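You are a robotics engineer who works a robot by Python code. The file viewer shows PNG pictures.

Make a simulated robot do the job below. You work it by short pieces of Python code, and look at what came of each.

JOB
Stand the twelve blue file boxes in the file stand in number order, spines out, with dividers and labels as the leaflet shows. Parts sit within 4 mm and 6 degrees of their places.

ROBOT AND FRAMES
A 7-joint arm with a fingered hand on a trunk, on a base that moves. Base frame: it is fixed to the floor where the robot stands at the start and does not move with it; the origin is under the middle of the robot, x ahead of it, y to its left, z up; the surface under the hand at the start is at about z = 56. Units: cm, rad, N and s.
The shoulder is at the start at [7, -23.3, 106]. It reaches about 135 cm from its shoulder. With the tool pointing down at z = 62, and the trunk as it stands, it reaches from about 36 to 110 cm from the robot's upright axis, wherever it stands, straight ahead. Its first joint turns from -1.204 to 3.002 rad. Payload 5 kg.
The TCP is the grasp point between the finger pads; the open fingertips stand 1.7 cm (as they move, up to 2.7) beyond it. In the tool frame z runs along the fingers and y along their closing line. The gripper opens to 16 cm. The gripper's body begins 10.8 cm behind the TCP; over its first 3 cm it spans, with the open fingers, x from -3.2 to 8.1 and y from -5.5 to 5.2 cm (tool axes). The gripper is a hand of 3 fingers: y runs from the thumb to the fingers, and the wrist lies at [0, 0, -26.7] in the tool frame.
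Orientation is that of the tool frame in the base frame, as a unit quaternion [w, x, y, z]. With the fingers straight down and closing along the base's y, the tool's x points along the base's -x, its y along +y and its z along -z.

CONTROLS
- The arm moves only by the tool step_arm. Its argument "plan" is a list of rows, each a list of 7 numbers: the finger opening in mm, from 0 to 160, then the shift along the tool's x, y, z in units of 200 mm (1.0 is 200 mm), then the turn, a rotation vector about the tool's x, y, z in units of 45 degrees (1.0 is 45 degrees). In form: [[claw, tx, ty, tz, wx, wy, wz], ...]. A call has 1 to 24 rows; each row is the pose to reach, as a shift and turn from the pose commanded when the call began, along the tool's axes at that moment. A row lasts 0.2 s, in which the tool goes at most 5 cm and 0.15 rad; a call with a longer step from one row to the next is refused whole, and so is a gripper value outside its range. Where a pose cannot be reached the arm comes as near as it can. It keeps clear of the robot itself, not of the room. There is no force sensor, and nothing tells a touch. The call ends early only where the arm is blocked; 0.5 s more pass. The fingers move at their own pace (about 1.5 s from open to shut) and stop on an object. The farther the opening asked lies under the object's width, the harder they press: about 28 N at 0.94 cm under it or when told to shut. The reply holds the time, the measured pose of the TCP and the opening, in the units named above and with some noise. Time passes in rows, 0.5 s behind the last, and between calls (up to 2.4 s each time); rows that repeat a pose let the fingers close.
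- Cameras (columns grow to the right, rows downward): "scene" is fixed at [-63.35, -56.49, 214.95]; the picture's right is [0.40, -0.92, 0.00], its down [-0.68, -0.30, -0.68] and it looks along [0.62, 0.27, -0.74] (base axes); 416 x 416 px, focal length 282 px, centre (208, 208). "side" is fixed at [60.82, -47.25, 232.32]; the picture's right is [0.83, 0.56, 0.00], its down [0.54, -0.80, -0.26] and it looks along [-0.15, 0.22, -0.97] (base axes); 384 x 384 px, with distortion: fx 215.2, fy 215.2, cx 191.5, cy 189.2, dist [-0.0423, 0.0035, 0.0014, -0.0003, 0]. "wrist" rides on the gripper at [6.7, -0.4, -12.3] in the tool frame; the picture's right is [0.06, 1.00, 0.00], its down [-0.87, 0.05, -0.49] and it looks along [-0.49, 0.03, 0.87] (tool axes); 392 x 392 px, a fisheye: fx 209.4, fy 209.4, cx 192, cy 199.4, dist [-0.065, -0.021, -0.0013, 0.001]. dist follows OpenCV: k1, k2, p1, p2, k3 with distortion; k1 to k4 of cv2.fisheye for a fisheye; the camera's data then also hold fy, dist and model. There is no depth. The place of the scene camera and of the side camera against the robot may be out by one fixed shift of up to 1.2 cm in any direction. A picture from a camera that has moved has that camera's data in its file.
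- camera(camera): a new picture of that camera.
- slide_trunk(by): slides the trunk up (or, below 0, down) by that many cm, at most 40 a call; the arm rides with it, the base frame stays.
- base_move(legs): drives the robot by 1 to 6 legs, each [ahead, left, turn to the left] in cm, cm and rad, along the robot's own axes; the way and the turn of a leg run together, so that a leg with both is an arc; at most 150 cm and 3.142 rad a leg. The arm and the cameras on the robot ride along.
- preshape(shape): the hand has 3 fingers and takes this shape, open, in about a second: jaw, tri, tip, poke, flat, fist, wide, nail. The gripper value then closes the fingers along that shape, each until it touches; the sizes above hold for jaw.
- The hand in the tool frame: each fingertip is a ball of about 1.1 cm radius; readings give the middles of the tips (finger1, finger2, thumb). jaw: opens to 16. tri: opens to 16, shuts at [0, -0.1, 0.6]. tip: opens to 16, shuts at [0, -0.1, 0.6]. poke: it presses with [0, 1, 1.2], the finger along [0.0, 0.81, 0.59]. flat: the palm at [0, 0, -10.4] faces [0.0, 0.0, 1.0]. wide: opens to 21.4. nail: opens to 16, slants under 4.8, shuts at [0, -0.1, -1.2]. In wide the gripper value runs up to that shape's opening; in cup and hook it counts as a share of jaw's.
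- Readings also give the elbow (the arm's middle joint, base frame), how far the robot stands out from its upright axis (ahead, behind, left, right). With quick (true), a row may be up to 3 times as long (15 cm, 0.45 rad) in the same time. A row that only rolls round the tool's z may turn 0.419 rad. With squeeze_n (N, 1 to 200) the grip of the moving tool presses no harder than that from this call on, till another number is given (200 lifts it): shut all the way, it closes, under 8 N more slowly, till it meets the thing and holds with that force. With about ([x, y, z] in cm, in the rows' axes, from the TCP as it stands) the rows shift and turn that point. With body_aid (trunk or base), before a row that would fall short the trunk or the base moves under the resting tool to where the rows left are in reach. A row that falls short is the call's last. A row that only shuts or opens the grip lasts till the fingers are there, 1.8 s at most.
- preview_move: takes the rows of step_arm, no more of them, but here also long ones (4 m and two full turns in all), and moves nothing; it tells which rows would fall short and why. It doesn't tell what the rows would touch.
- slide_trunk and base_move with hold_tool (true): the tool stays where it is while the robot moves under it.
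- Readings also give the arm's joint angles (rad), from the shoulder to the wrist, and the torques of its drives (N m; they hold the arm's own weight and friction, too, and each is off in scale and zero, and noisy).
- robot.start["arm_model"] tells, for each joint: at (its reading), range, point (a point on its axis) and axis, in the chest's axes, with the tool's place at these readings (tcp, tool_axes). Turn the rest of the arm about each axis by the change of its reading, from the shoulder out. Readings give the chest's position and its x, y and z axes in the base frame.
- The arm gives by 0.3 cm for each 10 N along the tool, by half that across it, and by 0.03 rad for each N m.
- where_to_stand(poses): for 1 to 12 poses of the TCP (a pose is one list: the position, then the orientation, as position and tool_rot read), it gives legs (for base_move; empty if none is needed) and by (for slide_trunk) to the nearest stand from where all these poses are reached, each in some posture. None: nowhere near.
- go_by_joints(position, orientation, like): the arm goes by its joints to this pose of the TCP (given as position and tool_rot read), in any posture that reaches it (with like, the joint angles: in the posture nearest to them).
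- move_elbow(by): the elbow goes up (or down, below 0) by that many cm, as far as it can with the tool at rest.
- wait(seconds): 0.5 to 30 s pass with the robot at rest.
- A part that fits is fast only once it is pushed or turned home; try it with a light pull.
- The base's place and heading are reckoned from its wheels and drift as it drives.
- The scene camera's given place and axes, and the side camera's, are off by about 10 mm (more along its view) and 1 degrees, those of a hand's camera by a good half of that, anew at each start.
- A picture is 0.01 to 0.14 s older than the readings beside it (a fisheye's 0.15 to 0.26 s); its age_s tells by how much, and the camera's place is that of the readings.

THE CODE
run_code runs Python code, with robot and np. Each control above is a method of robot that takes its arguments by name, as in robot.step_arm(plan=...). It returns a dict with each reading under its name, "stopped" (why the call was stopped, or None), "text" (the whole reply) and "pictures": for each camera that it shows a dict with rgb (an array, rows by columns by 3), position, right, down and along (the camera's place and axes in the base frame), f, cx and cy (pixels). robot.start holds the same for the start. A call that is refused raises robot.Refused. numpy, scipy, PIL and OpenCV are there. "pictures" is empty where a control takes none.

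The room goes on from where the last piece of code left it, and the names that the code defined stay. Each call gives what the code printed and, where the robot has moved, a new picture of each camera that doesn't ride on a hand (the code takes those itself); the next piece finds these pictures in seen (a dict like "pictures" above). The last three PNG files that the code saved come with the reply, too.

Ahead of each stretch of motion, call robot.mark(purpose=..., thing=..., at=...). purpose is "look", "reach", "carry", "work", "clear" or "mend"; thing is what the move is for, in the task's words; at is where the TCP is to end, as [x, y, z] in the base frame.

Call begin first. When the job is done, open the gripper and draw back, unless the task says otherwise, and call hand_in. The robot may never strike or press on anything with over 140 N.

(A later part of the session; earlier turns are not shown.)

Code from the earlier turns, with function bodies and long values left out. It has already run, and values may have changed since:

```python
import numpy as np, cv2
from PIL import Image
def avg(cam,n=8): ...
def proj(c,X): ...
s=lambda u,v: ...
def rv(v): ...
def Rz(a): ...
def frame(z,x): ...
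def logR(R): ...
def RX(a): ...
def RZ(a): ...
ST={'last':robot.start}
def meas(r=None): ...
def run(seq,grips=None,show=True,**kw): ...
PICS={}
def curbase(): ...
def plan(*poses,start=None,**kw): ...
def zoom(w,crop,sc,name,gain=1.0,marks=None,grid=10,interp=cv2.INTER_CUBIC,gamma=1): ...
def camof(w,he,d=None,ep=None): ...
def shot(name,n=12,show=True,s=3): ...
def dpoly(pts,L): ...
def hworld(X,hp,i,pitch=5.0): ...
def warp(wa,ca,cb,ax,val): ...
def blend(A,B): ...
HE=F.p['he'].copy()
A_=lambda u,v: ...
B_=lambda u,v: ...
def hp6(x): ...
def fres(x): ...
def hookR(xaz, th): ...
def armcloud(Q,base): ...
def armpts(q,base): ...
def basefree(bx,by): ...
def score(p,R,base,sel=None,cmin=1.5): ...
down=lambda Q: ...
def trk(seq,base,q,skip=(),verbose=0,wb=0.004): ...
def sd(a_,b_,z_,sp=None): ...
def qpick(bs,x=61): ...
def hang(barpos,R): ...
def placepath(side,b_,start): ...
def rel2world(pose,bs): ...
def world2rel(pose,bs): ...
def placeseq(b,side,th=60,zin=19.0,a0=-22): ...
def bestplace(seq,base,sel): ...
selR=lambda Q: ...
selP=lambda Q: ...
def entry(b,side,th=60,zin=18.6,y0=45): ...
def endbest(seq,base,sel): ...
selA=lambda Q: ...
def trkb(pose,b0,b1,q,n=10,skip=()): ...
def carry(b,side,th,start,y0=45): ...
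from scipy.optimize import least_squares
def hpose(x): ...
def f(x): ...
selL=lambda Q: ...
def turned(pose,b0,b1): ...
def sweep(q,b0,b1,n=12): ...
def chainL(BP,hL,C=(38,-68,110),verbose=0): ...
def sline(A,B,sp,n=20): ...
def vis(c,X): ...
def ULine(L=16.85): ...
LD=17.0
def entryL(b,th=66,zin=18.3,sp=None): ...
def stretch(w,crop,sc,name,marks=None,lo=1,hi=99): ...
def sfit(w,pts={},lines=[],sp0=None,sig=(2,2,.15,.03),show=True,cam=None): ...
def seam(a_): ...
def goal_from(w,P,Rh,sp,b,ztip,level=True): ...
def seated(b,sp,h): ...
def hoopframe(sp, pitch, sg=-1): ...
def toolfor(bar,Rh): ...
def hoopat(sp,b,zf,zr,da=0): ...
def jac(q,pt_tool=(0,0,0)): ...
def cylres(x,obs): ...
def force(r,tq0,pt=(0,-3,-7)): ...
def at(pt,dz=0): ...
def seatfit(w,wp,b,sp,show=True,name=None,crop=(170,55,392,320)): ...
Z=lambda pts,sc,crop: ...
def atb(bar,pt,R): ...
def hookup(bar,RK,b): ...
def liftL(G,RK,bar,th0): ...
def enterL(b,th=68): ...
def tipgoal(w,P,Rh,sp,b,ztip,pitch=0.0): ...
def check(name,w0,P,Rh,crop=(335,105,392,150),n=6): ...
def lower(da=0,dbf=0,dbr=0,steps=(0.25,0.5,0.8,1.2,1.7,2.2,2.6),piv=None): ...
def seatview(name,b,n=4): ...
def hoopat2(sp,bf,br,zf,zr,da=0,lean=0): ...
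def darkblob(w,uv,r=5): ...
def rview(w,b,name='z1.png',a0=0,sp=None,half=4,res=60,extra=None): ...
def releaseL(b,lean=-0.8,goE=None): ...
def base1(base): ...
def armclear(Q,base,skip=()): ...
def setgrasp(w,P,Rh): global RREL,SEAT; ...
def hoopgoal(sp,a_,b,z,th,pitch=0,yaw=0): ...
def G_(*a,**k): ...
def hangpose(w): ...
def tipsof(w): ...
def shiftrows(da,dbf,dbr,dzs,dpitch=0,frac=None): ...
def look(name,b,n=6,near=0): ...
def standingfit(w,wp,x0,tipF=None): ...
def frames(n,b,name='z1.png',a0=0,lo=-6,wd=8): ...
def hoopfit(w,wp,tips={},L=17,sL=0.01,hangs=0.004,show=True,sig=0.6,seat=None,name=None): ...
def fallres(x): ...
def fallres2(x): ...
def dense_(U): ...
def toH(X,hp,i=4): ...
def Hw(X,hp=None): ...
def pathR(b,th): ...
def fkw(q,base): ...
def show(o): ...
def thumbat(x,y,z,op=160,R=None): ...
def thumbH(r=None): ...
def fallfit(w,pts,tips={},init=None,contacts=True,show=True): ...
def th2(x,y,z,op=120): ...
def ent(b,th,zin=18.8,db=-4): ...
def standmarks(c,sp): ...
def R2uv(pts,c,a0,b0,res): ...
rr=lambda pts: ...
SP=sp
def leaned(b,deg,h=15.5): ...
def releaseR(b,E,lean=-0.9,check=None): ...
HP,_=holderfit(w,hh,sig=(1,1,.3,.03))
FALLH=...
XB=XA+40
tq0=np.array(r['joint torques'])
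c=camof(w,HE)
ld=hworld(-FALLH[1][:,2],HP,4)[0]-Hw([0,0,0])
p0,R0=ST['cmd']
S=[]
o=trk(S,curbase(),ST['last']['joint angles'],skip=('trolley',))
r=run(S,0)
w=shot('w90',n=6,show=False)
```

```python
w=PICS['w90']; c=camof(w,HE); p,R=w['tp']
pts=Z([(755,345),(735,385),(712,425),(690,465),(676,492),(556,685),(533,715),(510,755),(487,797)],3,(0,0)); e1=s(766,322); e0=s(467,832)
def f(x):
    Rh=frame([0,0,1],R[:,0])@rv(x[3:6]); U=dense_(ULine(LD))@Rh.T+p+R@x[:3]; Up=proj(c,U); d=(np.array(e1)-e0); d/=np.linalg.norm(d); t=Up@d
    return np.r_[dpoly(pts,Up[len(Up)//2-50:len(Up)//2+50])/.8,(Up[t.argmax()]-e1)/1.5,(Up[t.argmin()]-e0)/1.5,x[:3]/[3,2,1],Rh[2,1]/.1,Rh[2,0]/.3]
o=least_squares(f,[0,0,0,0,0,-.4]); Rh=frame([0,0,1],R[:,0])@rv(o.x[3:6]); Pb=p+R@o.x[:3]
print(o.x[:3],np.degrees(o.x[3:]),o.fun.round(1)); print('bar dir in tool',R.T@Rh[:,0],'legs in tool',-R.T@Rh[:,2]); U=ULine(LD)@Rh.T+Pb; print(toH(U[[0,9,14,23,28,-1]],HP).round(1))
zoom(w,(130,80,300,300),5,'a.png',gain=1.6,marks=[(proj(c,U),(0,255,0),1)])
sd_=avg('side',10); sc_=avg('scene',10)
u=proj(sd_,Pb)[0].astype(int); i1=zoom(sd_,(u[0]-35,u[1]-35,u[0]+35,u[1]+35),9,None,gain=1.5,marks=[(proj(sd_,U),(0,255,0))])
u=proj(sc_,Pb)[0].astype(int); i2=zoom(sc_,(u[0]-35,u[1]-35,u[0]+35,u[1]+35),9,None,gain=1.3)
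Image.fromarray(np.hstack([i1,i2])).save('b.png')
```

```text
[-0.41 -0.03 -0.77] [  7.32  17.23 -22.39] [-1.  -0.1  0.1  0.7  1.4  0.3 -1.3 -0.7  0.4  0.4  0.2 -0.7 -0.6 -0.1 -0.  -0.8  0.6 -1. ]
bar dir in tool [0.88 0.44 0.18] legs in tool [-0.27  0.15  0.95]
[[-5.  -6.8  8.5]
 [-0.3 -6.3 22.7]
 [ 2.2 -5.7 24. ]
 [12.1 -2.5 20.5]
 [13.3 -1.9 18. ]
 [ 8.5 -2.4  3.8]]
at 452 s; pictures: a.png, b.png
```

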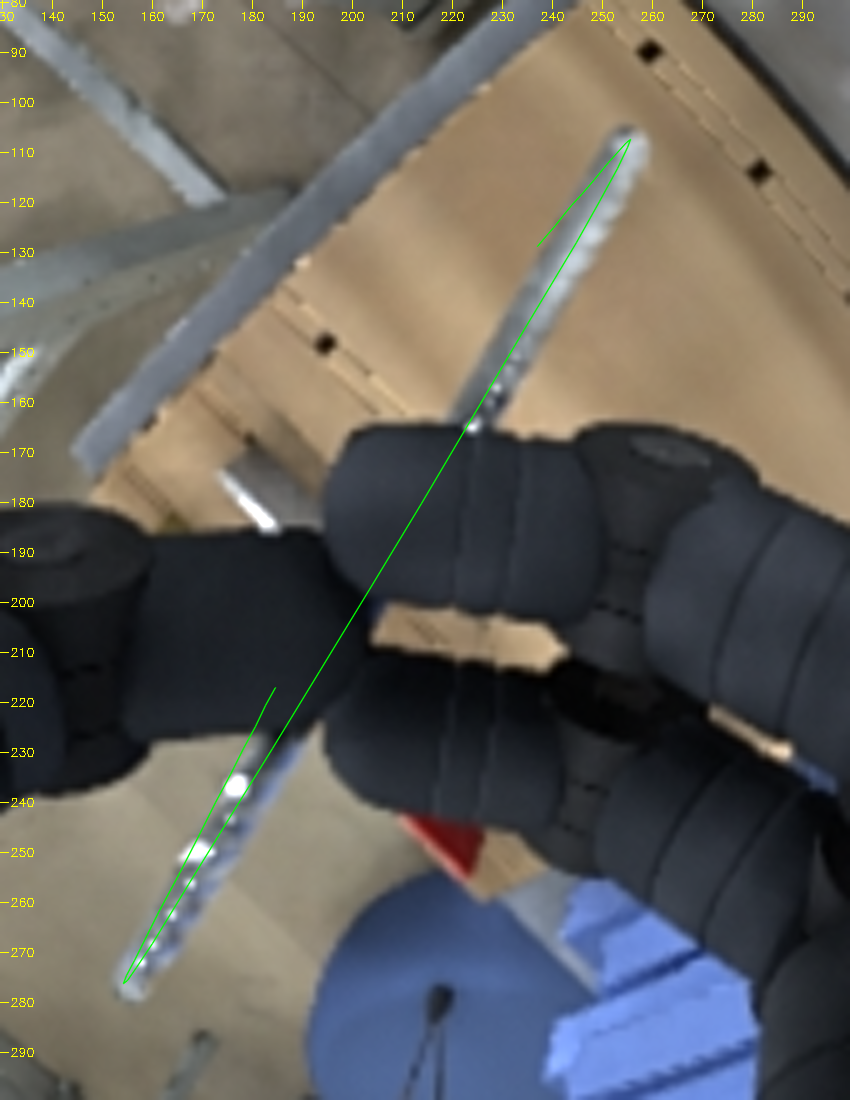

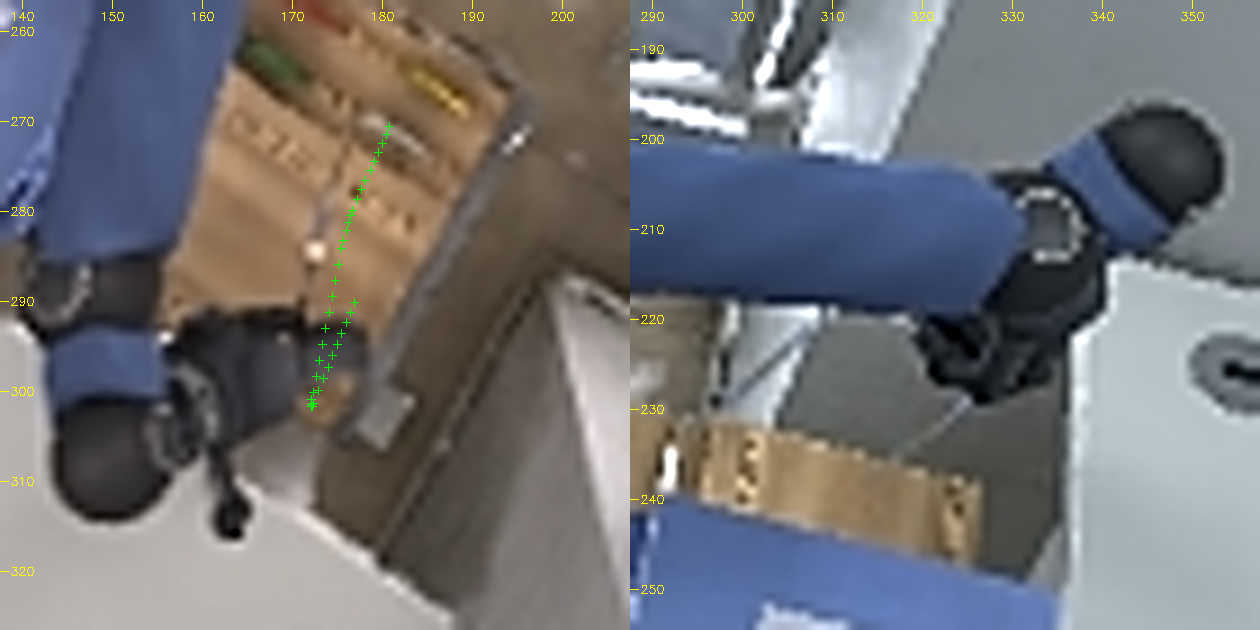

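```python
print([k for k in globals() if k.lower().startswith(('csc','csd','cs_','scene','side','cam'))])
sd_=avg('side',24); sc_=avg('scene',24)
holes=np.vstack([hworld([x,0,0],HP,i) for x in (0,15) for i in range(5)])
i1=zoom(sd_,(150,245,205,310),14,None,gain=1.6,marks=[(proj(sd_,holes),(255,255,0)),(proj(sd_,U),(0,255,0),1)],grid=5)
i2=zoom(sc_,(285,205,340,255),14,None,gain=1.2,marks=[(proj(sc_,holes),(255,255,0)),(proj(sc_,U),(0,255,0),1)],grid=5)
Image.fromarray(i1).save('a.png'); Image.fromarray(i2).save('b.png')
zoom(sc_,(285,205,340,255),14,'c.png',gain=1.4,grid=5)
```

```text
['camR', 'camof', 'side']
at 452 s; pictures: a.png, b.png, c.png
```

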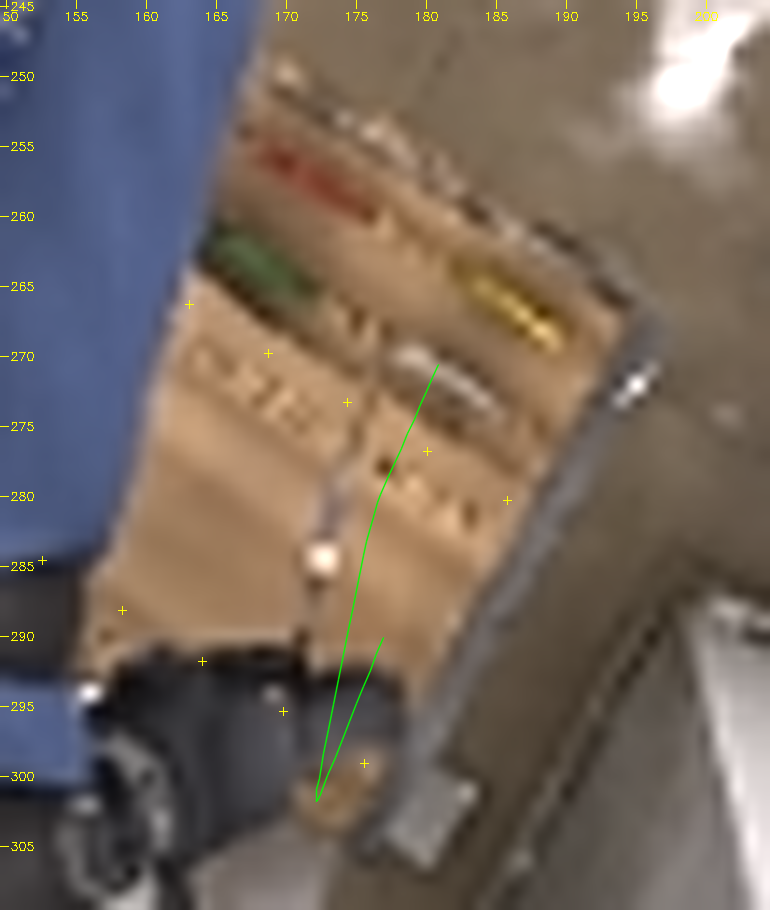

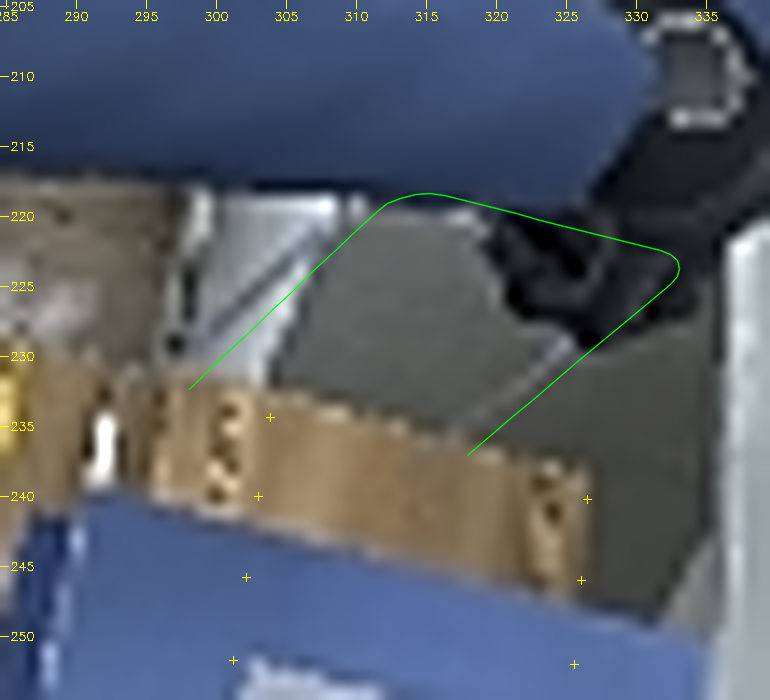

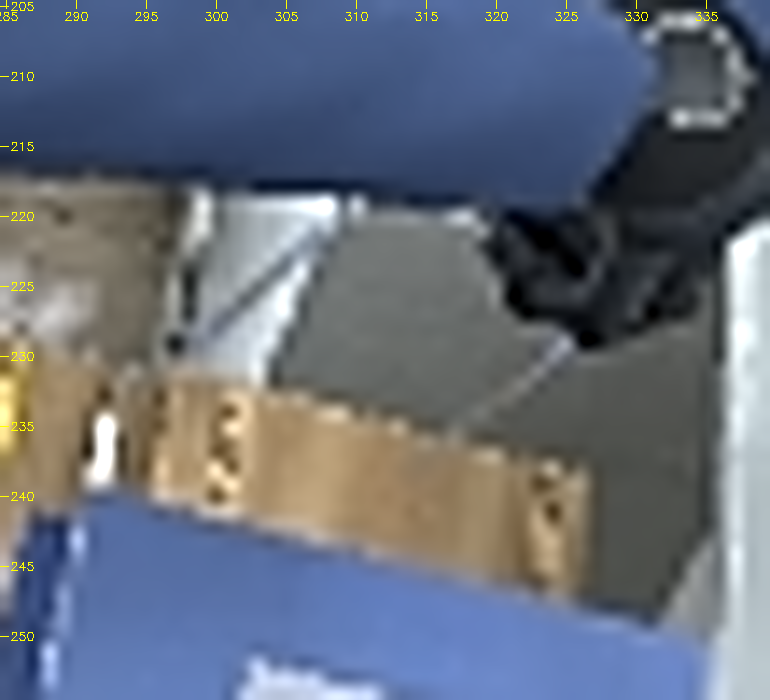

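```python
psc=np.array([(300,228.3),(304,224.8),(307.5,221.7),(317,235.2),(321,232.3),(324.5,229.3)]); psd=np.array([(176.3,270),(175.2,275),(173.6,280),(172.6,284.3),(171.3,290)])
def f2(x):
    Rh=frame([0,0,1],R[:,0])@rv(x[3:6]); U=ULine(LD)@Rh.T+p+R@x[:3]
    return np.r_[f(x[:6])[:-2],dpoly(psc,proj(sc_,U)+x[6:8])/.3,dpoly(psd,proj(sd_,U[:22])+x[8:10])/.3,(x[6:8]-[-3.1,.5])/.5,(x[8:10]-[-3,1.2])/.5]
o=least_squares(f2,np.r_[o.x[:6],-3,.5,-3,1.2]); Rh=frame([0,0,1],R[:,0])@rv(o.x[3:6]); Pb=p+R@o.x[:3]
print(o.x[:3],np.degrees(o.x[3:6]),o.x[6:],np.sqrt((o.fun**2).mean())); print('bar dir in tool',R.T@Rh[:,0],'legs in tool',-R.T@Rh[:,2]); U=ULine(LD)@Rh.T+Pb; print(toH(U[[0,9,14,23,28,-1]],HP).round(1))
RREL=R.T@Rh; SEAT=o.x[:3].copy()
RhT=RZ(HP[3]+np.radians(10))@RX(np.radians(5))
T1=toolfor(Hw([7.3,-9.5,19.5]),RhT); T2=toolfor(Hw([7.3,-9.5,16.7]),RhT)
print('tips',toH(ULine(LD)[[0,-1]]@RhT.T+Hw([7.3,-9.5,16.7]),HP)); print('tool z',T1[1][:,2],'x',T1[1][:,0],np.degrees(np.linalg.norm(logR(T1[1]@R.T))))
S=plan(T1,T2,v=1,w=.03); print(len(S)); print(show(trk(S,curbase(),ST['last']['joint angles'],skip=('trolley',),verbose=5)))
Ra=hookR(np.degrees(HP[3])+10,20); print('aligned',show(trk(S+plan((T2[0]-[0,0,1.5],Ra),start=T2),curbase(),ST['last']['joint angles'],skip=('trolley',))))
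```

```text
[-0.    0.26 -0.44] [  5.22  24.72 -21.41] [-3.    0.48 -3.13  1.17] 0.6697246166426822
bar dir in tool [0.84 0.46 0.29] legs in tool [-0.39  0.15  0.91]
[[-5.8 -8.2  9.6]
 [ 0.3 -6.3 23.2]
 [ 2.8 -5.5 24.2]
 [12.3 -2.4 19.5]
 [13.2 -2.1 16.8]
 [ 7.1 -3.9  3.3]]
tips [[-0.34 -9.34 -0.24]
 [14.43 -6.74 -0.24]]
tool z [ 0.45 -0.18 -0.88] x [ 0.54 -0.73  0.43] 27.083988127179822
21
0 [ 67. -77.  81.] [ 0.3   0.48  1.91  1.27 -0.58 -1.78  1.76] m 0.23 E [ 38. -38. 106.] 13.6 stack
5 [ 66. -77.  81.] [ 0.29  0.39  1.9   1.4  -0.58 -1.67  1.76] m 0.34 E [ 35. -34. 103.] 11.7 stack
10 [ 64. -77.  81.] [ 0.26  0.29  1.88  1.51 -0.58 -1.53  1.78] m 0.47 E [ 32. -31. 101.] 9.4 stack
15 [ 63. -77.  80.] [ 0.2   0.2   1.83  1.59 -0.52 -1.36  1.79] m 0.60 E [ 27. -28.  99.] 6.6 stack
20 [ 62. -77.  76.] [ 0.16  0.17  1.8   1.54 -0.48 -1.25  1.79] m 0.57 E [ 24. -29.  98.] 4.7 stack
{'ok': True, 'q': array([ 0.16,  0.17,  1.8 ,  1.54, -0.48, -1.25,  1.79]), 'm': 0.23, 'cl': (4.7, 'stack', 20)}
aligned {'ok': True, 'q': array([ 0.25,  0.32,  1.91,  1.37, -0.3 , -1.56,  1.97]), 'm': 0.23, 'cl': (4.7, 'stack', 20)}
at 452 s; pictures: none, as the robot has not moved
```

```python
robot.mark(purpose='mend',thing='divider',at=[float(x) for x in T2[0]])
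r=run(plan(T1,v=1,w=.04),0); print(r['fingertips'])
w=shot('w91',n=6,show=False); c=camof(w,HE); p,R=w['tp']; U=ULine(LD)@(R@RREL).T+p+R@SEAT; print(toH(U[[0,9,14,23,28,-1]],HP).round(1))
zoom(w,(60,20,340,330),3.5,'a.png',gain=1.6,marks=[(proj(c,U),(0,255,0),1)])
sd_=avg('side',12); sc_=avg('scene',16)
i1=zoom(sd_,(145,250,200,305),11,None,gain=1.6,marks=[(proj(sd_,U[[0,9,14,23,28,-1]])+[-3.1,1.2],(0,255,0))],grid=5)
i2=zoom(sc_,(285,205,340,260),11,None,gain=1.3,marks=[(proj(sc_,U[[0,5,9,14,23,28,32,-1]])+[-3,.5],(0,255,0))],grid=5)
Image.fromarray(np.hstack([i1,i2])).save('b.png')
```

```text
t 455.6 stop None pos [62.4, -77.43, 78.86] open 0.0 q [0.18, 0.168, 1.831, 1.606, -0.572, -1.316, 1.845] elbow [25.27, -28.23, 97.88] base [-10.21, -10.54, 0.693] chest [-9.32, -10.79, 151.84]
  err [ 0.17 -0.09 -0.13] [-0.08 -0.02  0.46]
[[1.51, 0.52, -1.26], [-1.48, 0.76, -1.21], [-0.07, -0.87, -1.43]]
[[ -0.3  -9.2   2.4]
 [ -0.1 -10.5  17.4]
 [  1.9 -10.3  19.4]
 [ 12.7  -8.3  19.4]
 [ 14.7  -7.7  17.4]
 [ 14.5  -6.5   2.4]]
at 456 s; pictures: scene, side, a.png, b.png
```

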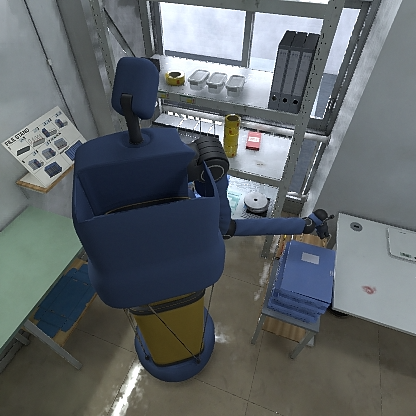

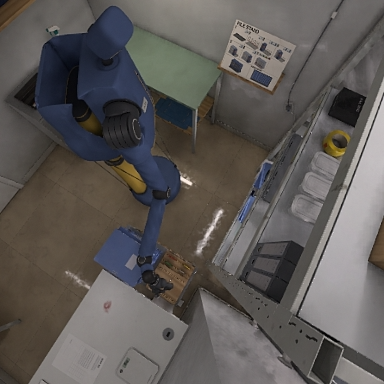

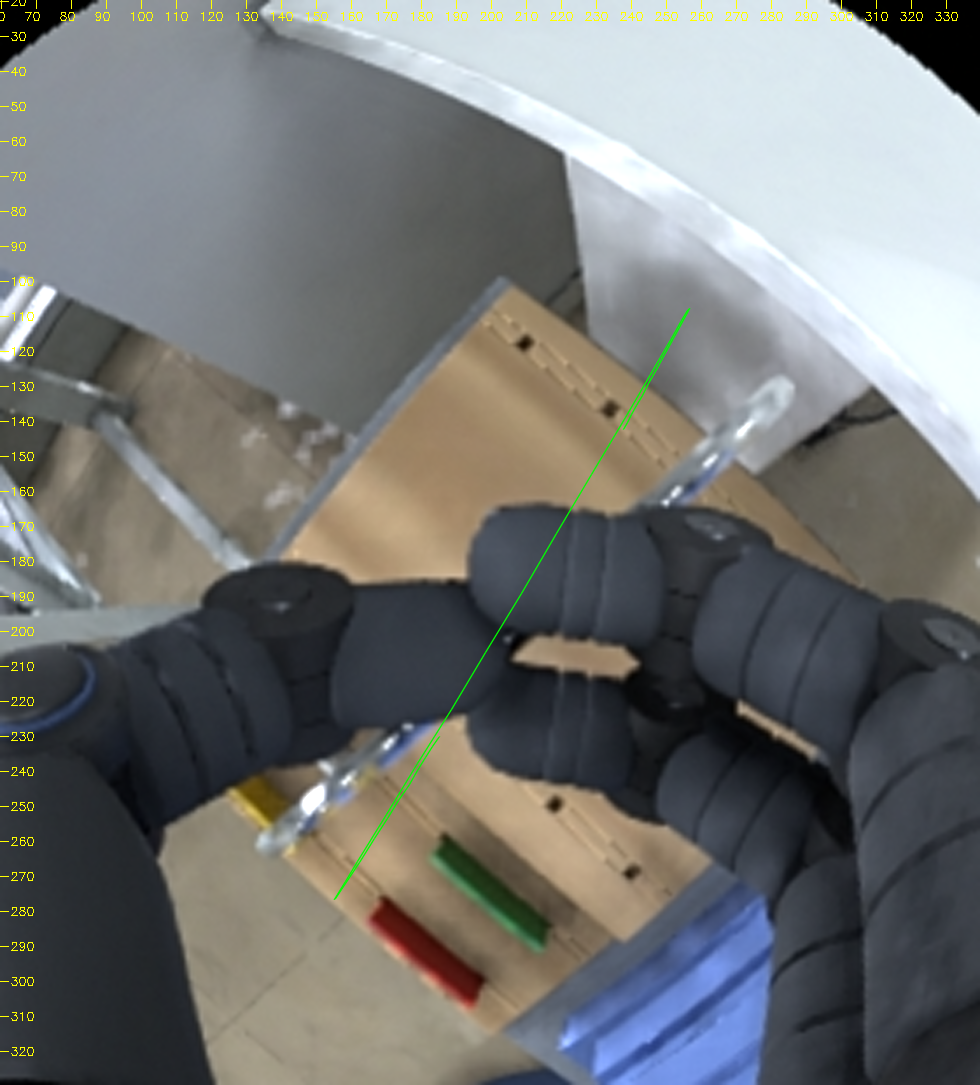

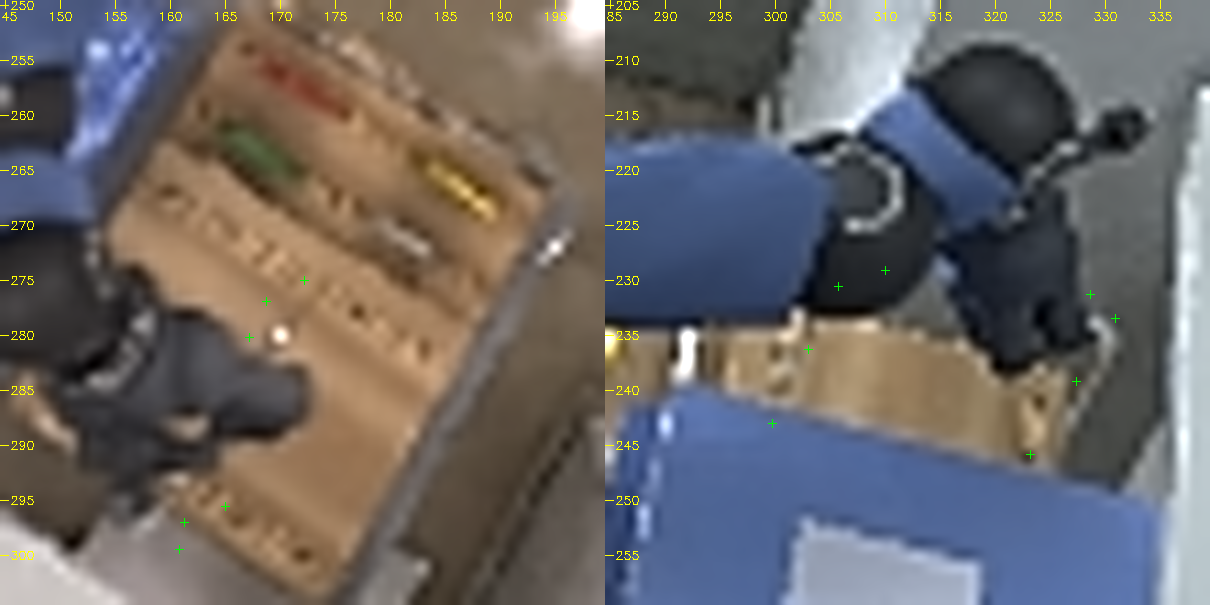

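```python
def pinchfit(w,pts,e0,e1,x0,psc=None,psd=None,show=True):
    c=camof(w,HE); p,R=w['tp']; R0=R@RREL
    def f(x):
        Rh=R0@rv(x[3:6]); U0=ULine(LD)@Rh.T+p+R@x[:3]; Up=proj(c,dense_(U0)); d=(np.array(e1)-e0); d/=np.linalg.norm(d); t=Up@d
        out=[dpoly(pts,Up[len(Up)//2-55:len(Up)//2+55])/.8,(Up[t.argmax()]-e1)/1.5,(Up[t.argmin()]-e0)/1.5,(x[:3]-SEAT)/[1,1,.4],x[3:]/.5]
        n=Rh[:,1]; out.append([n@(c['position']-p-R@x[:3])/0.5])
        if psc is not None: out.append(dpoly(psc,proj(sc_,U0)+[-3,.5])/.3)
        if psd is not None: out.append(dpoly(psd,proj(sd_,U0)+[-3.1,1.2])/.4)
        return np.concatenate(out)
    o=least_squares(f,x0); Rh=R0@rv(o.x[3:6]); Pb=p+R@o.x[:3]; U=ULine(LD)@Rh.T+Pb
    print(o.x[:3],'rms',np.sqrt((o.fun**2).mean()),'bar',R.T@Rh[:,0],'legs',-R.T@Rh[:,2]); print(toH(U[[0,9,14,23,28,-1]],HP).round(1))
    return Pb,Rh,U
ZZ=lambda P:Z(P,3.5,(60,20))
Pb,Rh,U=pinchfit(w,ZZ([(745,420),(715,452),(685,483),(655,505),(415,735),(380,760),(345,782),(312,806)]),ZZ([(268,846)])[0],ZZ([(782,388)])[0],np.r_[SEAT,0,0,-.35],psc=np.array([(330,235),(329,238.5),(327,242.5),(328.8,233.7)]),psd=np.array([(170,280),(158.5,295.5)]))
zoom(w,(60,20,340,330),3.5,'a.png',gain=1.6,marks=[(proj(c,U),(0,255,0),1)])
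```

```text
[-0.32  0.35 -0.57] rms 0.988631279341199 bar [0.71 0.69 0.17] legs [-0.39  0.18  0.9 ]
[[ -0.3  -7.7   2.4]
 [ -0.4  -8.6  17.3]
 [  1.6  -8.9  19.3]
 [ 12.6 -10.2  19.3]
 [ 14.6 -10.3  17.3]
 [ 14.6  -9.3   2.3]]
at 456 s; pictures: a.png
```

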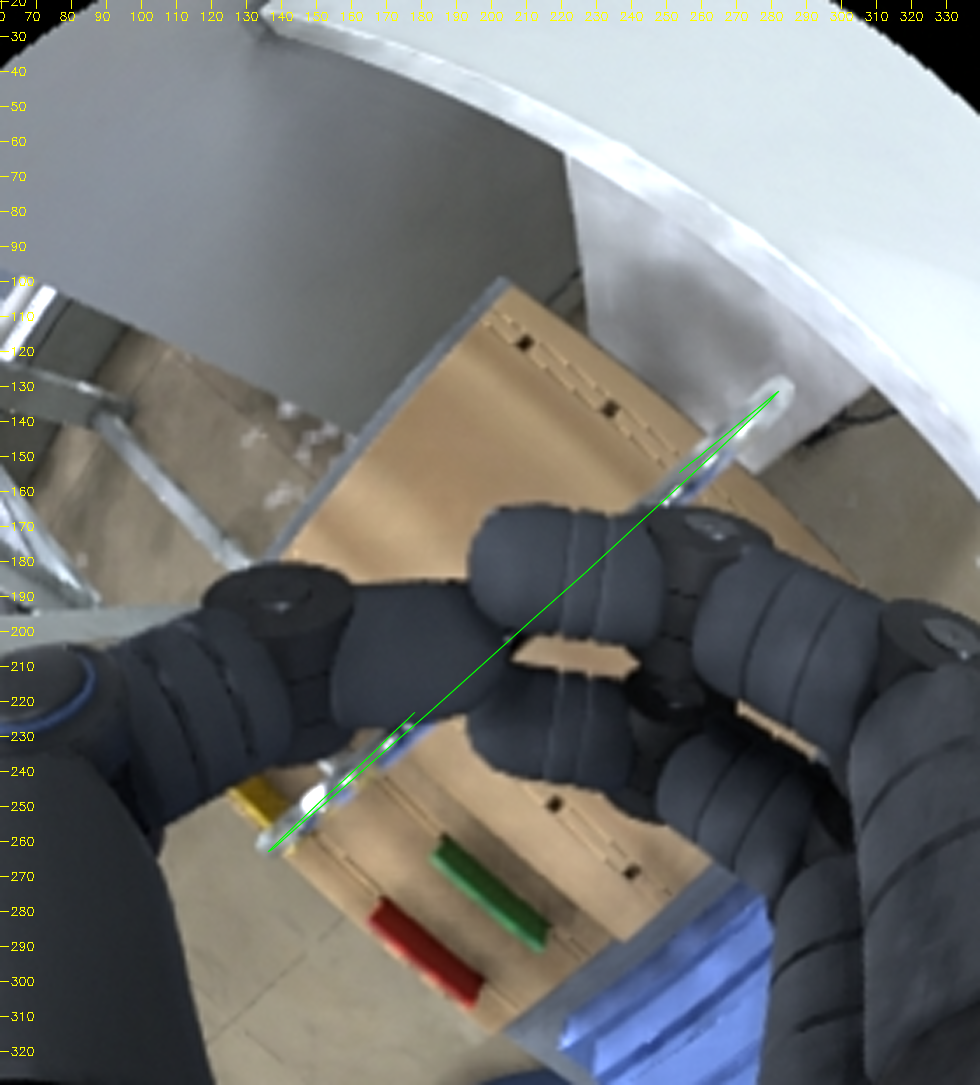

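```python
setgrasp(w,Pb,Rh); tq0=np.array(ST['last']['joint torques']); p0,R0=ST['cmd']; yH=RZ(HP[3])[:,1]
r=run([(p0-[0,0,z_],R0) for z_ in (0.5,1.1,1.6,1.9)],0,show=False); tq0=np.array(r['joint torques']); z0=meas()[0][2]-ST['cmd'][0][2]
for z_ in (2.3,2.55,2.8,3.0):
    r=run([(p0-[0,0,z_],R0)],0,show=False); F=force(r,tq0,(0,0,0))[0]; dz=meas()[0][2]-ST['cmd'][0][2]-z0; print(z_,F,round(dz,2),r['fingertips'])
    if F[2]<-1.8 or dz>0.1: break
w=shot('w92',n=6,show=False); c=camof(w,HE); p,R=w['tp']; U=ULine(LD)@(R@RREL).T+p+R@SEAT; print(toH(U[[0,9,14,23,28,-1]],HP).round(1))
zoom(w,(60,20,340,330),3.5,'a.png',gain=1.6,marks=[(proj(c,U),(0,255,0),1)])
```

```text
2.3 [ 1.3 -1.4 -1.8] 0.01 [[1.51, 0.52, -1.26], [-1.48, 0.76, -1.21], [-0.07, -0.87, -1.43]]
2.55 [ 1.9 -4.  -7. ] 0.08 [[1.51, 0.52, -1.26], [-1.48, 0.76, -1.21], [-0.07, -0.87, -1.43]]
[[ -0.3  -7.7   0. ]
 [ -0.3  -8.6  15. ]
 [  1.6  -9.   17. ]
 [ 12.6 -10.2  17. ]
 [ 14.6 -10.3  15. ]
 [ 14.6  -9.4  -0. ]]
at 458 s; pictures: scene, side, a.png
```

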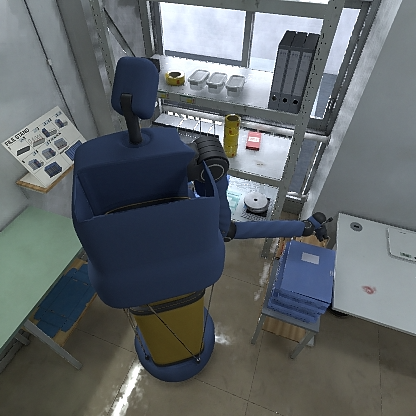

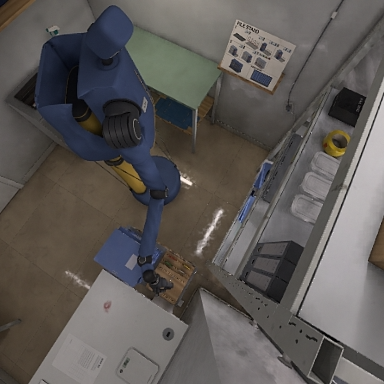

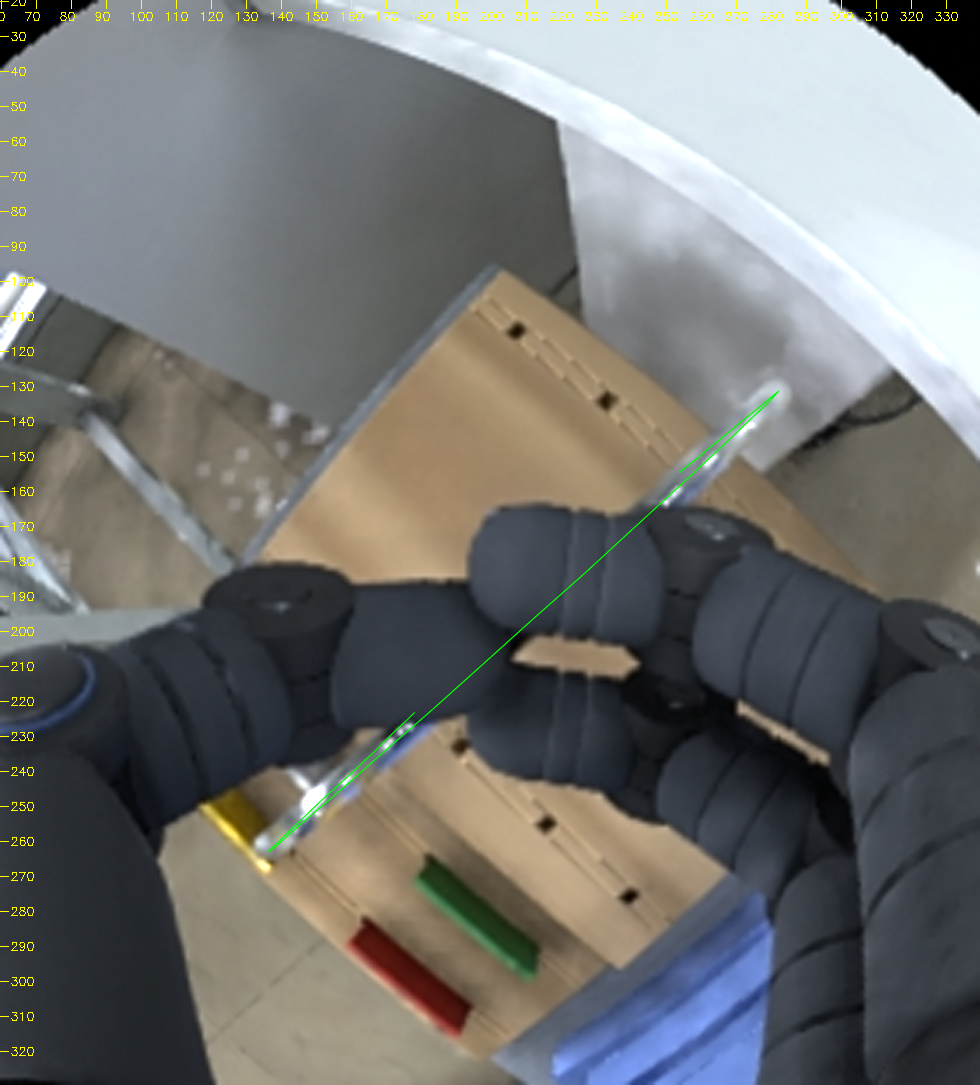

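```python
p0,R0=ST['cmd']; pin=np.array([-0.78,-0.05,-0.65]); c0=p0+R0@pin; nH=(w['tp'][1]@RREL)[:,1]; nH=nH*np.sign(nH@yH); nH[2]=0
Q=lambda d:rv(nH*np.radians(d)); sgn=-1 if (Q(-10)@RZ(HP[3])[:,0])[2]>0 else 1
S=[]
for t in (0.2,0.4,0.6,0.8,1.0):
    Rr=Q(sgn*12*t)@R0; S.append((c0-nH*0.9*t+[0,0,0.02*t]-Rr@pin,Rr))
print(show(trk(S,curbase(),ST['last']['joint angles'],skip=('trolley',))))
Rr=S[-1][1]
for nm,pt in (('f1 shut',(1.5,.52,-1.26)),('f1 open',(1.5,1.8,-1.2)),('f2 shut',(-1.48,.76,-1.2)),('f2 open',(-1.5,1.8,-1.2)),('th open',(0,-1.95,-1.35))): d=Rr@(np.array(pt)-pin); print(nm,'across %.2f up %.2f'%(d@nH,d[2]))
r=run(S,0); print(r['fingertips'],force(r,tq0,(0,0,0))[0]); w=shot('w93',n=6,show=False); c=camof(w,HE)
zoom(w,(60,20,340,330),3.5,'a.png',gain=1.6)
```

```text
{'ok': True, 'q': array([-0.03,  0.07,  1.53,  1.62, -0.24, -1.07,  1.82]), 'm': 0.47, 'cl': (4.0, 'stack', 4)}
f1 shut across 0.60 up 1.74
f1 open across -0.26 up 1.59
f2 shut across -1.20 up -0.01
f2 open across -1.93 up -0.10
th open across 1.44 up 1.17
t 459.2 stop None pos [61.52, -77.54, 76.55] open 0.0 q [-0.026, 0.059, 1.552, 1.641, -0.264, -1.08, 1.822] elbow [13.88, -30.21, 96.25] base [-10.21, -10.54, 0.693] chest [-9.43, -10.89, 151.88]
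  err [ 0.18 -0.19 -0.06] [ 0.24 -0.22 -0.1 ]
[[1.51, 0.52, -1.26], [-1.48, 0.76, -1.21], [-0.07, -0.87, -1.43]] [-9.   1.7  0.7]
at 459 s; pictures: scene, side, a.png
```

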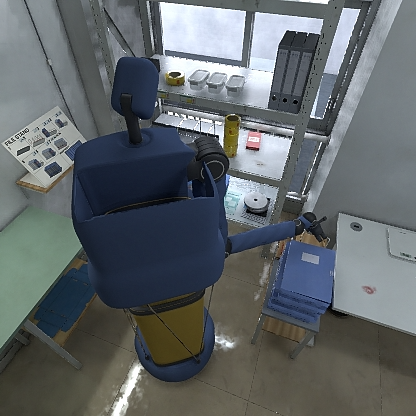

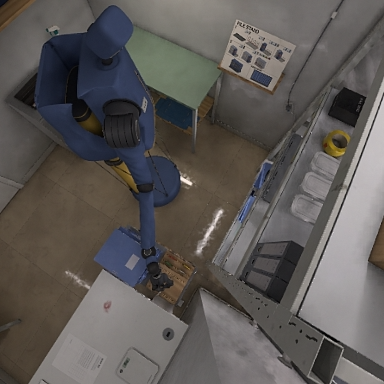

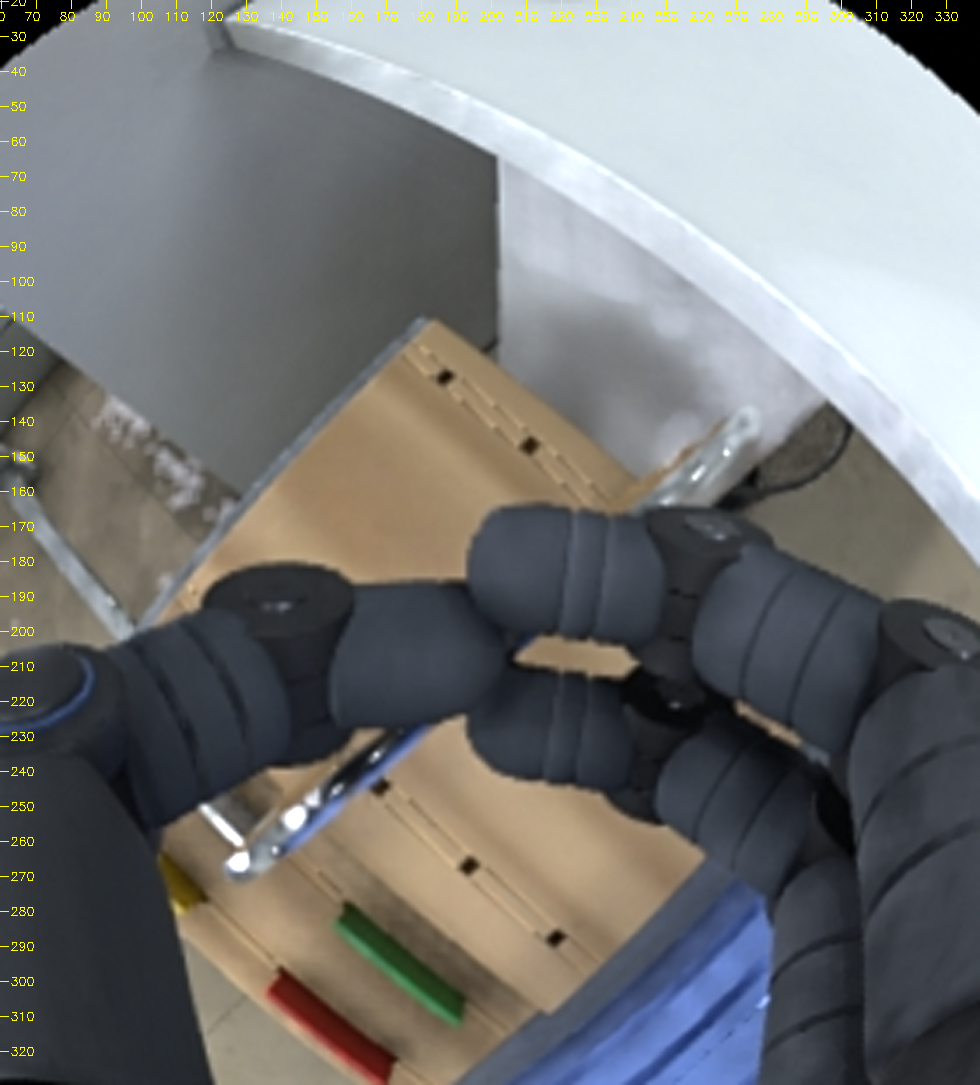

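```python
p0,R0=ST['cmd']
r=run([(p0+[0,0,0.1],R0),(p0+[0,0,0.25],R0),(p0+[0,0,0.3],R0),(p0+[0,0,0.3],R0)],16); print(r['fingertips']); w=shot('w94',n=6,show=False); c=camof(w,HE)
zoom(w,(60,20,340,330),3.5,'a.png',gain=1.6)
```

```text
t 460.1 stop None pos [61.43, -77.47, 76.9] open 1.44 q [-0.026, 0.059, 1.552, 1.646, -0.262, -1.084, 1.82] elbow [13.88, -30.21, 96.25] base [-10.21, -10.54, 0.693] chest [-9.43, -10.91, 151.88]
  err [ 0.09 -0.12 -0.01] [ 0.01 -0.13 -0.06]
[[1.52, 1.75, -1.2], [-1.47, 1.88, -1.12], [-0.08, -2.02, -1.31]]
at 460 s; pictures: scene, side, a.png
```

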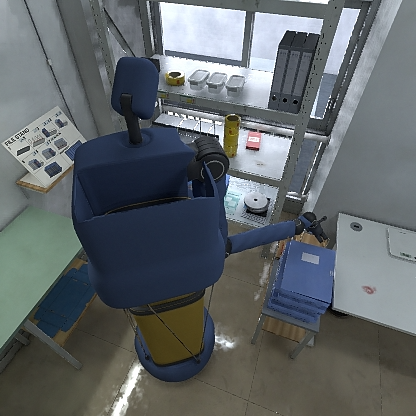

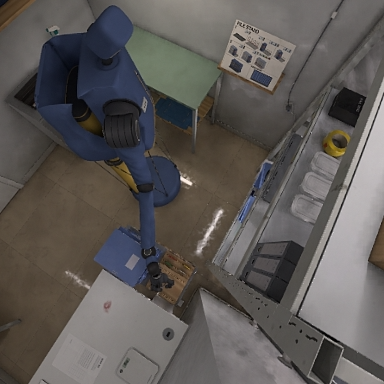

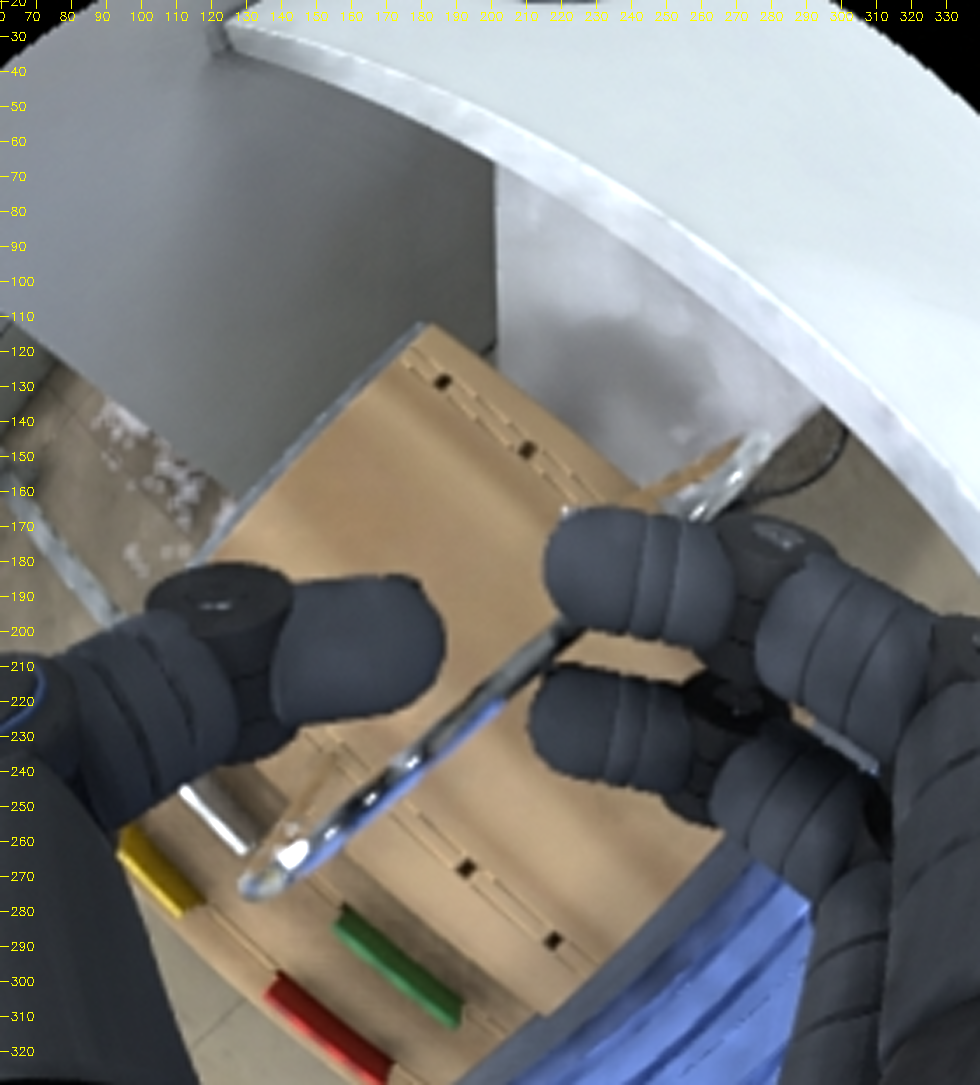

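```python
def standH(w,pts,x0,show=True):
    c=camof(w,HE)
    def L_(x): return hworld((ULine(LD-.28)+[0,0,LD-.28])@(RZ(x[2])@RX(x[3])).T+[x[0],x[1],.28],HP,4)
    o=least_squares(lambda x:np.r_[dpoly(pts,proj(c,L_(x))),(x[:2]-x0[:2])/1.0],x0); L=L_(o.x); p,R=w['tp']
    print(o.x[:2],np.degrees(o.x[2:]),'rms %.2f'%np.sqrt((o.fun**2).mean()),'bar',toH(L[[14,23]],HP).round(2),'in tool',((L[[14,23]]-p)@R).round(2))
    if show: zoom(w,(60,20,340,330),3.5,'a.png',gain=1.6,marks=[(proj(c,L),(0,255,0),1)])
    return o.x,L
xs,L=standH(w,ZZ([(620,503),(670,482),(720,455),(755,440),(745,470),(712,503),(560,637),(500,686),(440,738),(380,790),(320,845),(275,880),(252,888),(262,860),(295,820),(325,778)]),np.array([7.15,-8.5,-.11,.14]))
p,R=w['tp']; bd=(L[23]-L[14]); bd/=np.linalg.norm(bd); nH=np.cross([0,0,1],bd); bc=(L[14]+L[23])/2
for nm,pt in zip(('f1','f2','th'),ST['last']['fingertips']): d=p+R@pt-bc; print(nm,'along %.2f across %.2f up %.2f'%(d@bd,d@nH,d[2]))
```

```text
[ 7.22 -8.55] [-6.7   8.66] rms 0.94 bar [[  1.46 -10.41  16.81]
 [ 12.38 -11.7   16.81]] in tool [[-4.28 -3.24 -2.31]
 [ 2.36  4.67  1.48]]
f1 along 1.97 across 0.32 up 1.96
f2 along 0.29 across -1.41 up 0.19
th along -1.74 across 1.98 up 1.46
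at 460 s; pictures: a.png
```

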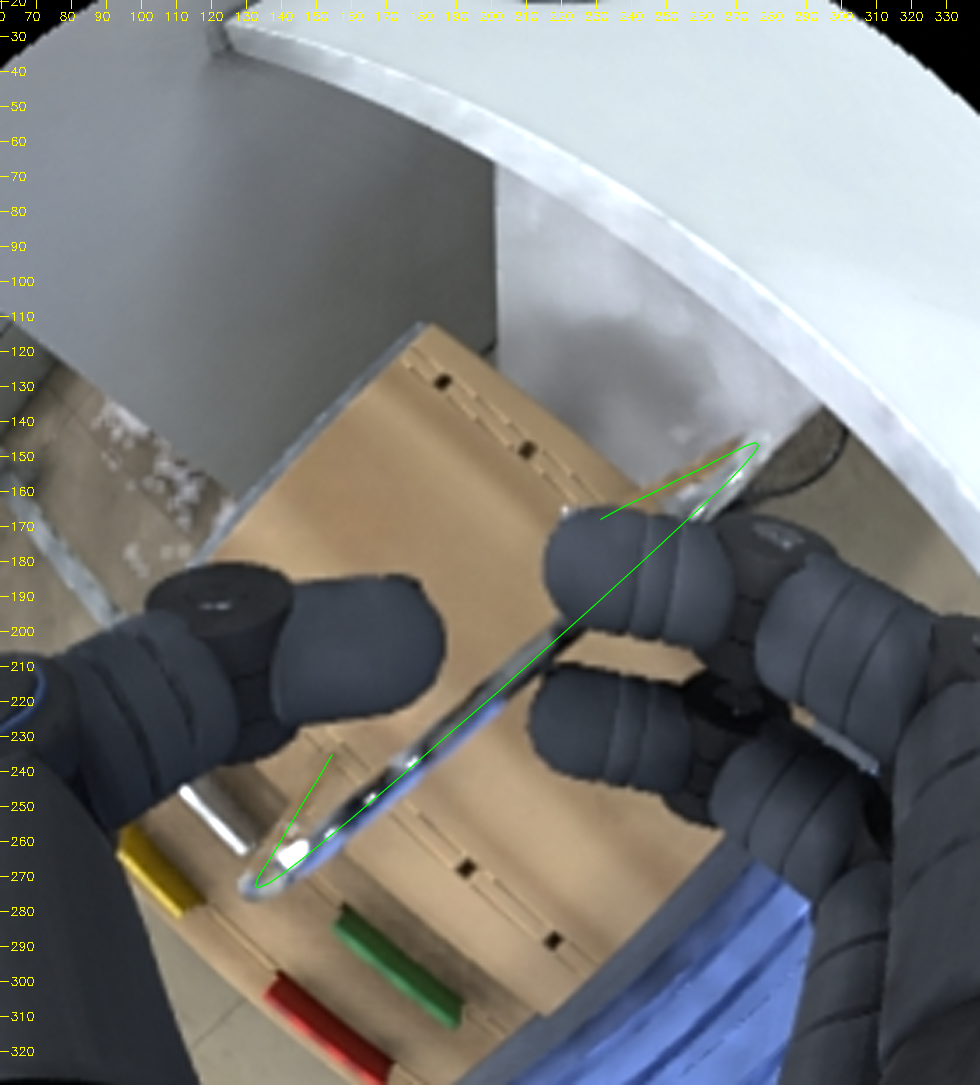

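```python
p0,R0=ST['cmd']; off=p-p0; F2=np.array([-1.47,1.88,-1.12]); c0=p0+R0@F2
azb=np.degrees(np.arctan2(bd[1],bd[0])); az0=np.degrees(np.arctan2(R0[1,0],R0[0,0])); Ra=hookR(azb,20); print(azb,az0)
Rm=Rz(np.radians(azb-az0))@R0
def slerp(Ra_,Rb_,t): return rv(logR(Rb_@Ra_.T)*t)@Ra_
S=[]
for t in np.linspace(0,1,19)[1:]:
    ty=np.clip(t/0.7,0,1); ty=ty*ty*(3-2*ty); tp=np.clip((t-.3)/.7,0,1); tp=tp*tp*(3-2*tp)
    Rr=Rz(np.radians(azb-az0)*(ty-1))@slerp(Rm,Ra,tp); cc=c0+bd*(-1.8*tp)+[0,0,-0.3*tp]
    S.append((cc-Rr@F2,Rr))
for i in (2,5,8,11,14,17):
    print(i,[(round((S[i][0]+off+S[i][1]@pt-bc)@nH,2),round((S[i][0]+off+S[i][1]@pt-bc)[2],2)) for pt in np.array(ST['last']['fingertips'])])
o=trk(S,curbase(),ST['last']['joint angles'],skip=('trolley',),verbose=3); print(show(o)); print(max(np.linalg.norm(logR(a_[1]@b_[1].T)) for a_,b_ in zip(S[:-1],S[1:])))
```

```text
-92.21656989515213 -49.2311268019236
2 [(np.float64(0.14), np.float64(1.96)), (np.float64(-1.41), np.float64(0.2)), (np.float64(2.18), np.float64(1.45))]
5 [(np.float64(-0.35), np.float64(1.95)), (np.float64(-1.41), np.float64(0.2)), (np.float64(2.47), np.float64(1.46))]
8 [(np.float64(-0.94), np.float64(1.61)), (np.float64(-1.41), np.float64(0.14)), (np.float64(2.5), np.float64(1.48))]
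11 [(np.float64(-1.34), np.float64(0.97)), (np.float64(-1.41), np.float64(0.04)), (np.float64(2.32), np.float64(1.48))]
14 [(np.float64(-1.34), np.float64(0.32)), (np.float64(-1.41), np.float64(-0.06)), (np.float64(2.23), np.float64(1.45))]
17 [(np.float64(-1.32), np.float64(0.02)), (np.float64(-1.41), np.float64(-0.1)), (np.float64(2.19), np.float64(1.41))]
0 [ 61. -77.  77.] [-0.04  0.07  1.52  1.62 -0.23 -1.08  1.83] m 0.47 E [ 13. -31.  96.] 4.2 stack
3 [ 61. -78.  77.] [-0.07  0.08  1.4   1.62  0.04 -1.09  1.86] m 0.48 E [ 12. -32.  96.] 5.1 stack
6 [ 61. -78.  77.] [-0.1   0.13  1.26  1.59  0.41 -1.15  1.89] m 0.53 E [ 13. -35.  97.] 6.5 stack
9 [ 61. -78.  77.] [-0.03  0.17  1.33  1.55  0.49 -1.27  1.95] m 0.57 E [ 17. -34.  97.] 7.2 stack
12 [ 61. -78.  76.] [ 0.13  0.19  1.57  1.53  0.36 -1.38  1.9 ] m 0.59 E [ 24. -30.  98.] 6.2 stack
15 [ 61. -77.  76.] [ 0.25  0.25  1.77  1.49  0.27 -1.48  1.8 ] m 0.53 E [ 30. -29. 100.] 5.2 stack
17 [ 61. -77.  76.] [ 0.27  0.26  1.81  1.48  0.26 -1.51  1.78] m 0.50 E [ 32. -29. 101.] 4.9 stack
{'ok': True, 'q': array([ 0.27,  0.26,  1.81,  1.48,  0.26, -1.51,  1.78]), 'm': 0.47, 'cl': (4.2, 'stack', 0)}
0.09135291357963106
at 460 s; pictures: none, as the robot has not moved
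```

```python
sm=lambda t:(lambda u:u*u*(3-2*u))(np.clip(t,0,1))
S=[]
for t in np.linspace(0,1,23)[1:]:
    yaw=(azb-az0)*(sm(t/0.5)-1)-15*(sm((t-.15)/.4)-sm((t-.72)/.28)); tp=sm((t-.35)/.5)
    Rr=Rz(np.radians(yaw))@slerp(Rm,Ra,tp); cc=c0+bd*(-1.8*sm((t-.3)/.7))+[0,0,-0.3*tp]
    S.append((cc-Rr@F2,Rr))
print([tuple(np.round([(x[0]+off+x[1]@[1.52,1.75,-1.2]-bc)@nH,(x[0]+off+x[1]@[1.52,1.75,-1.2]-bc)[2]],1).tolist()) for x in S])
mx=max(np.linalg.norm(logR(a_[1]@b_[1].T)) for a_,b_ in zip(S[:-1],S[1:])); o=trk(S,curbase(),ST['last']['joint angles'],skip=('trolley',)); print(mx,show(o)); assert mx<0.148 and o['cl'][0]>2
r=run(S,16); w=shot('w95',n=6,show=False); zoom(w,(60,20,340,330),3.5,'a.png',gain=1.6)
```

```text
[(0.3, 2.0), (0.2, 2.0), (0.1, 2.0), (-0.1, 2.0), (-0.4, 2.0), (-0.7, 2.0), (-1.0, 2.0), (-1.3, 2.0), (-1.6, 1.9), (-1.8, 1.8), (-2.0, 1.6), (-2.1, 1.3), (-2.1, 1.1), (-2.1, 0.8), (-2.1, 0.6), (-2.1, 0.3), (-2.0, 0.2), (-1.9, 0.0), (-1.7, 0.0), (-1.5, 0.0), (-1.4, 0.0), (-1.3, 0.0)]
0.13975490055907833 {'ok': True, 'q': array([ 0.28,  0.27,  1.8 ,  1.48,  0.35, -1.51,  1.7 ]), 'm': 0.44, 'cl': (4.2, 'stack', 0)}
t 464.9 stop None pos [61.01, -77.2, 76.04] open 1.47 q [0.279, 0.255, 1.808, 1.508, 0.319, -1.518, 1.709] elbow [32.35, -28.9, 100.31] base [-10.21, -10.54, 0.693] chest [-9.35, -10.96, 151.96]
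  err [ 0.15 -0.12 -0.1 ] [-0.04 -0.12  0.07]
at 465 s; pictures: scene, side, a.png
```

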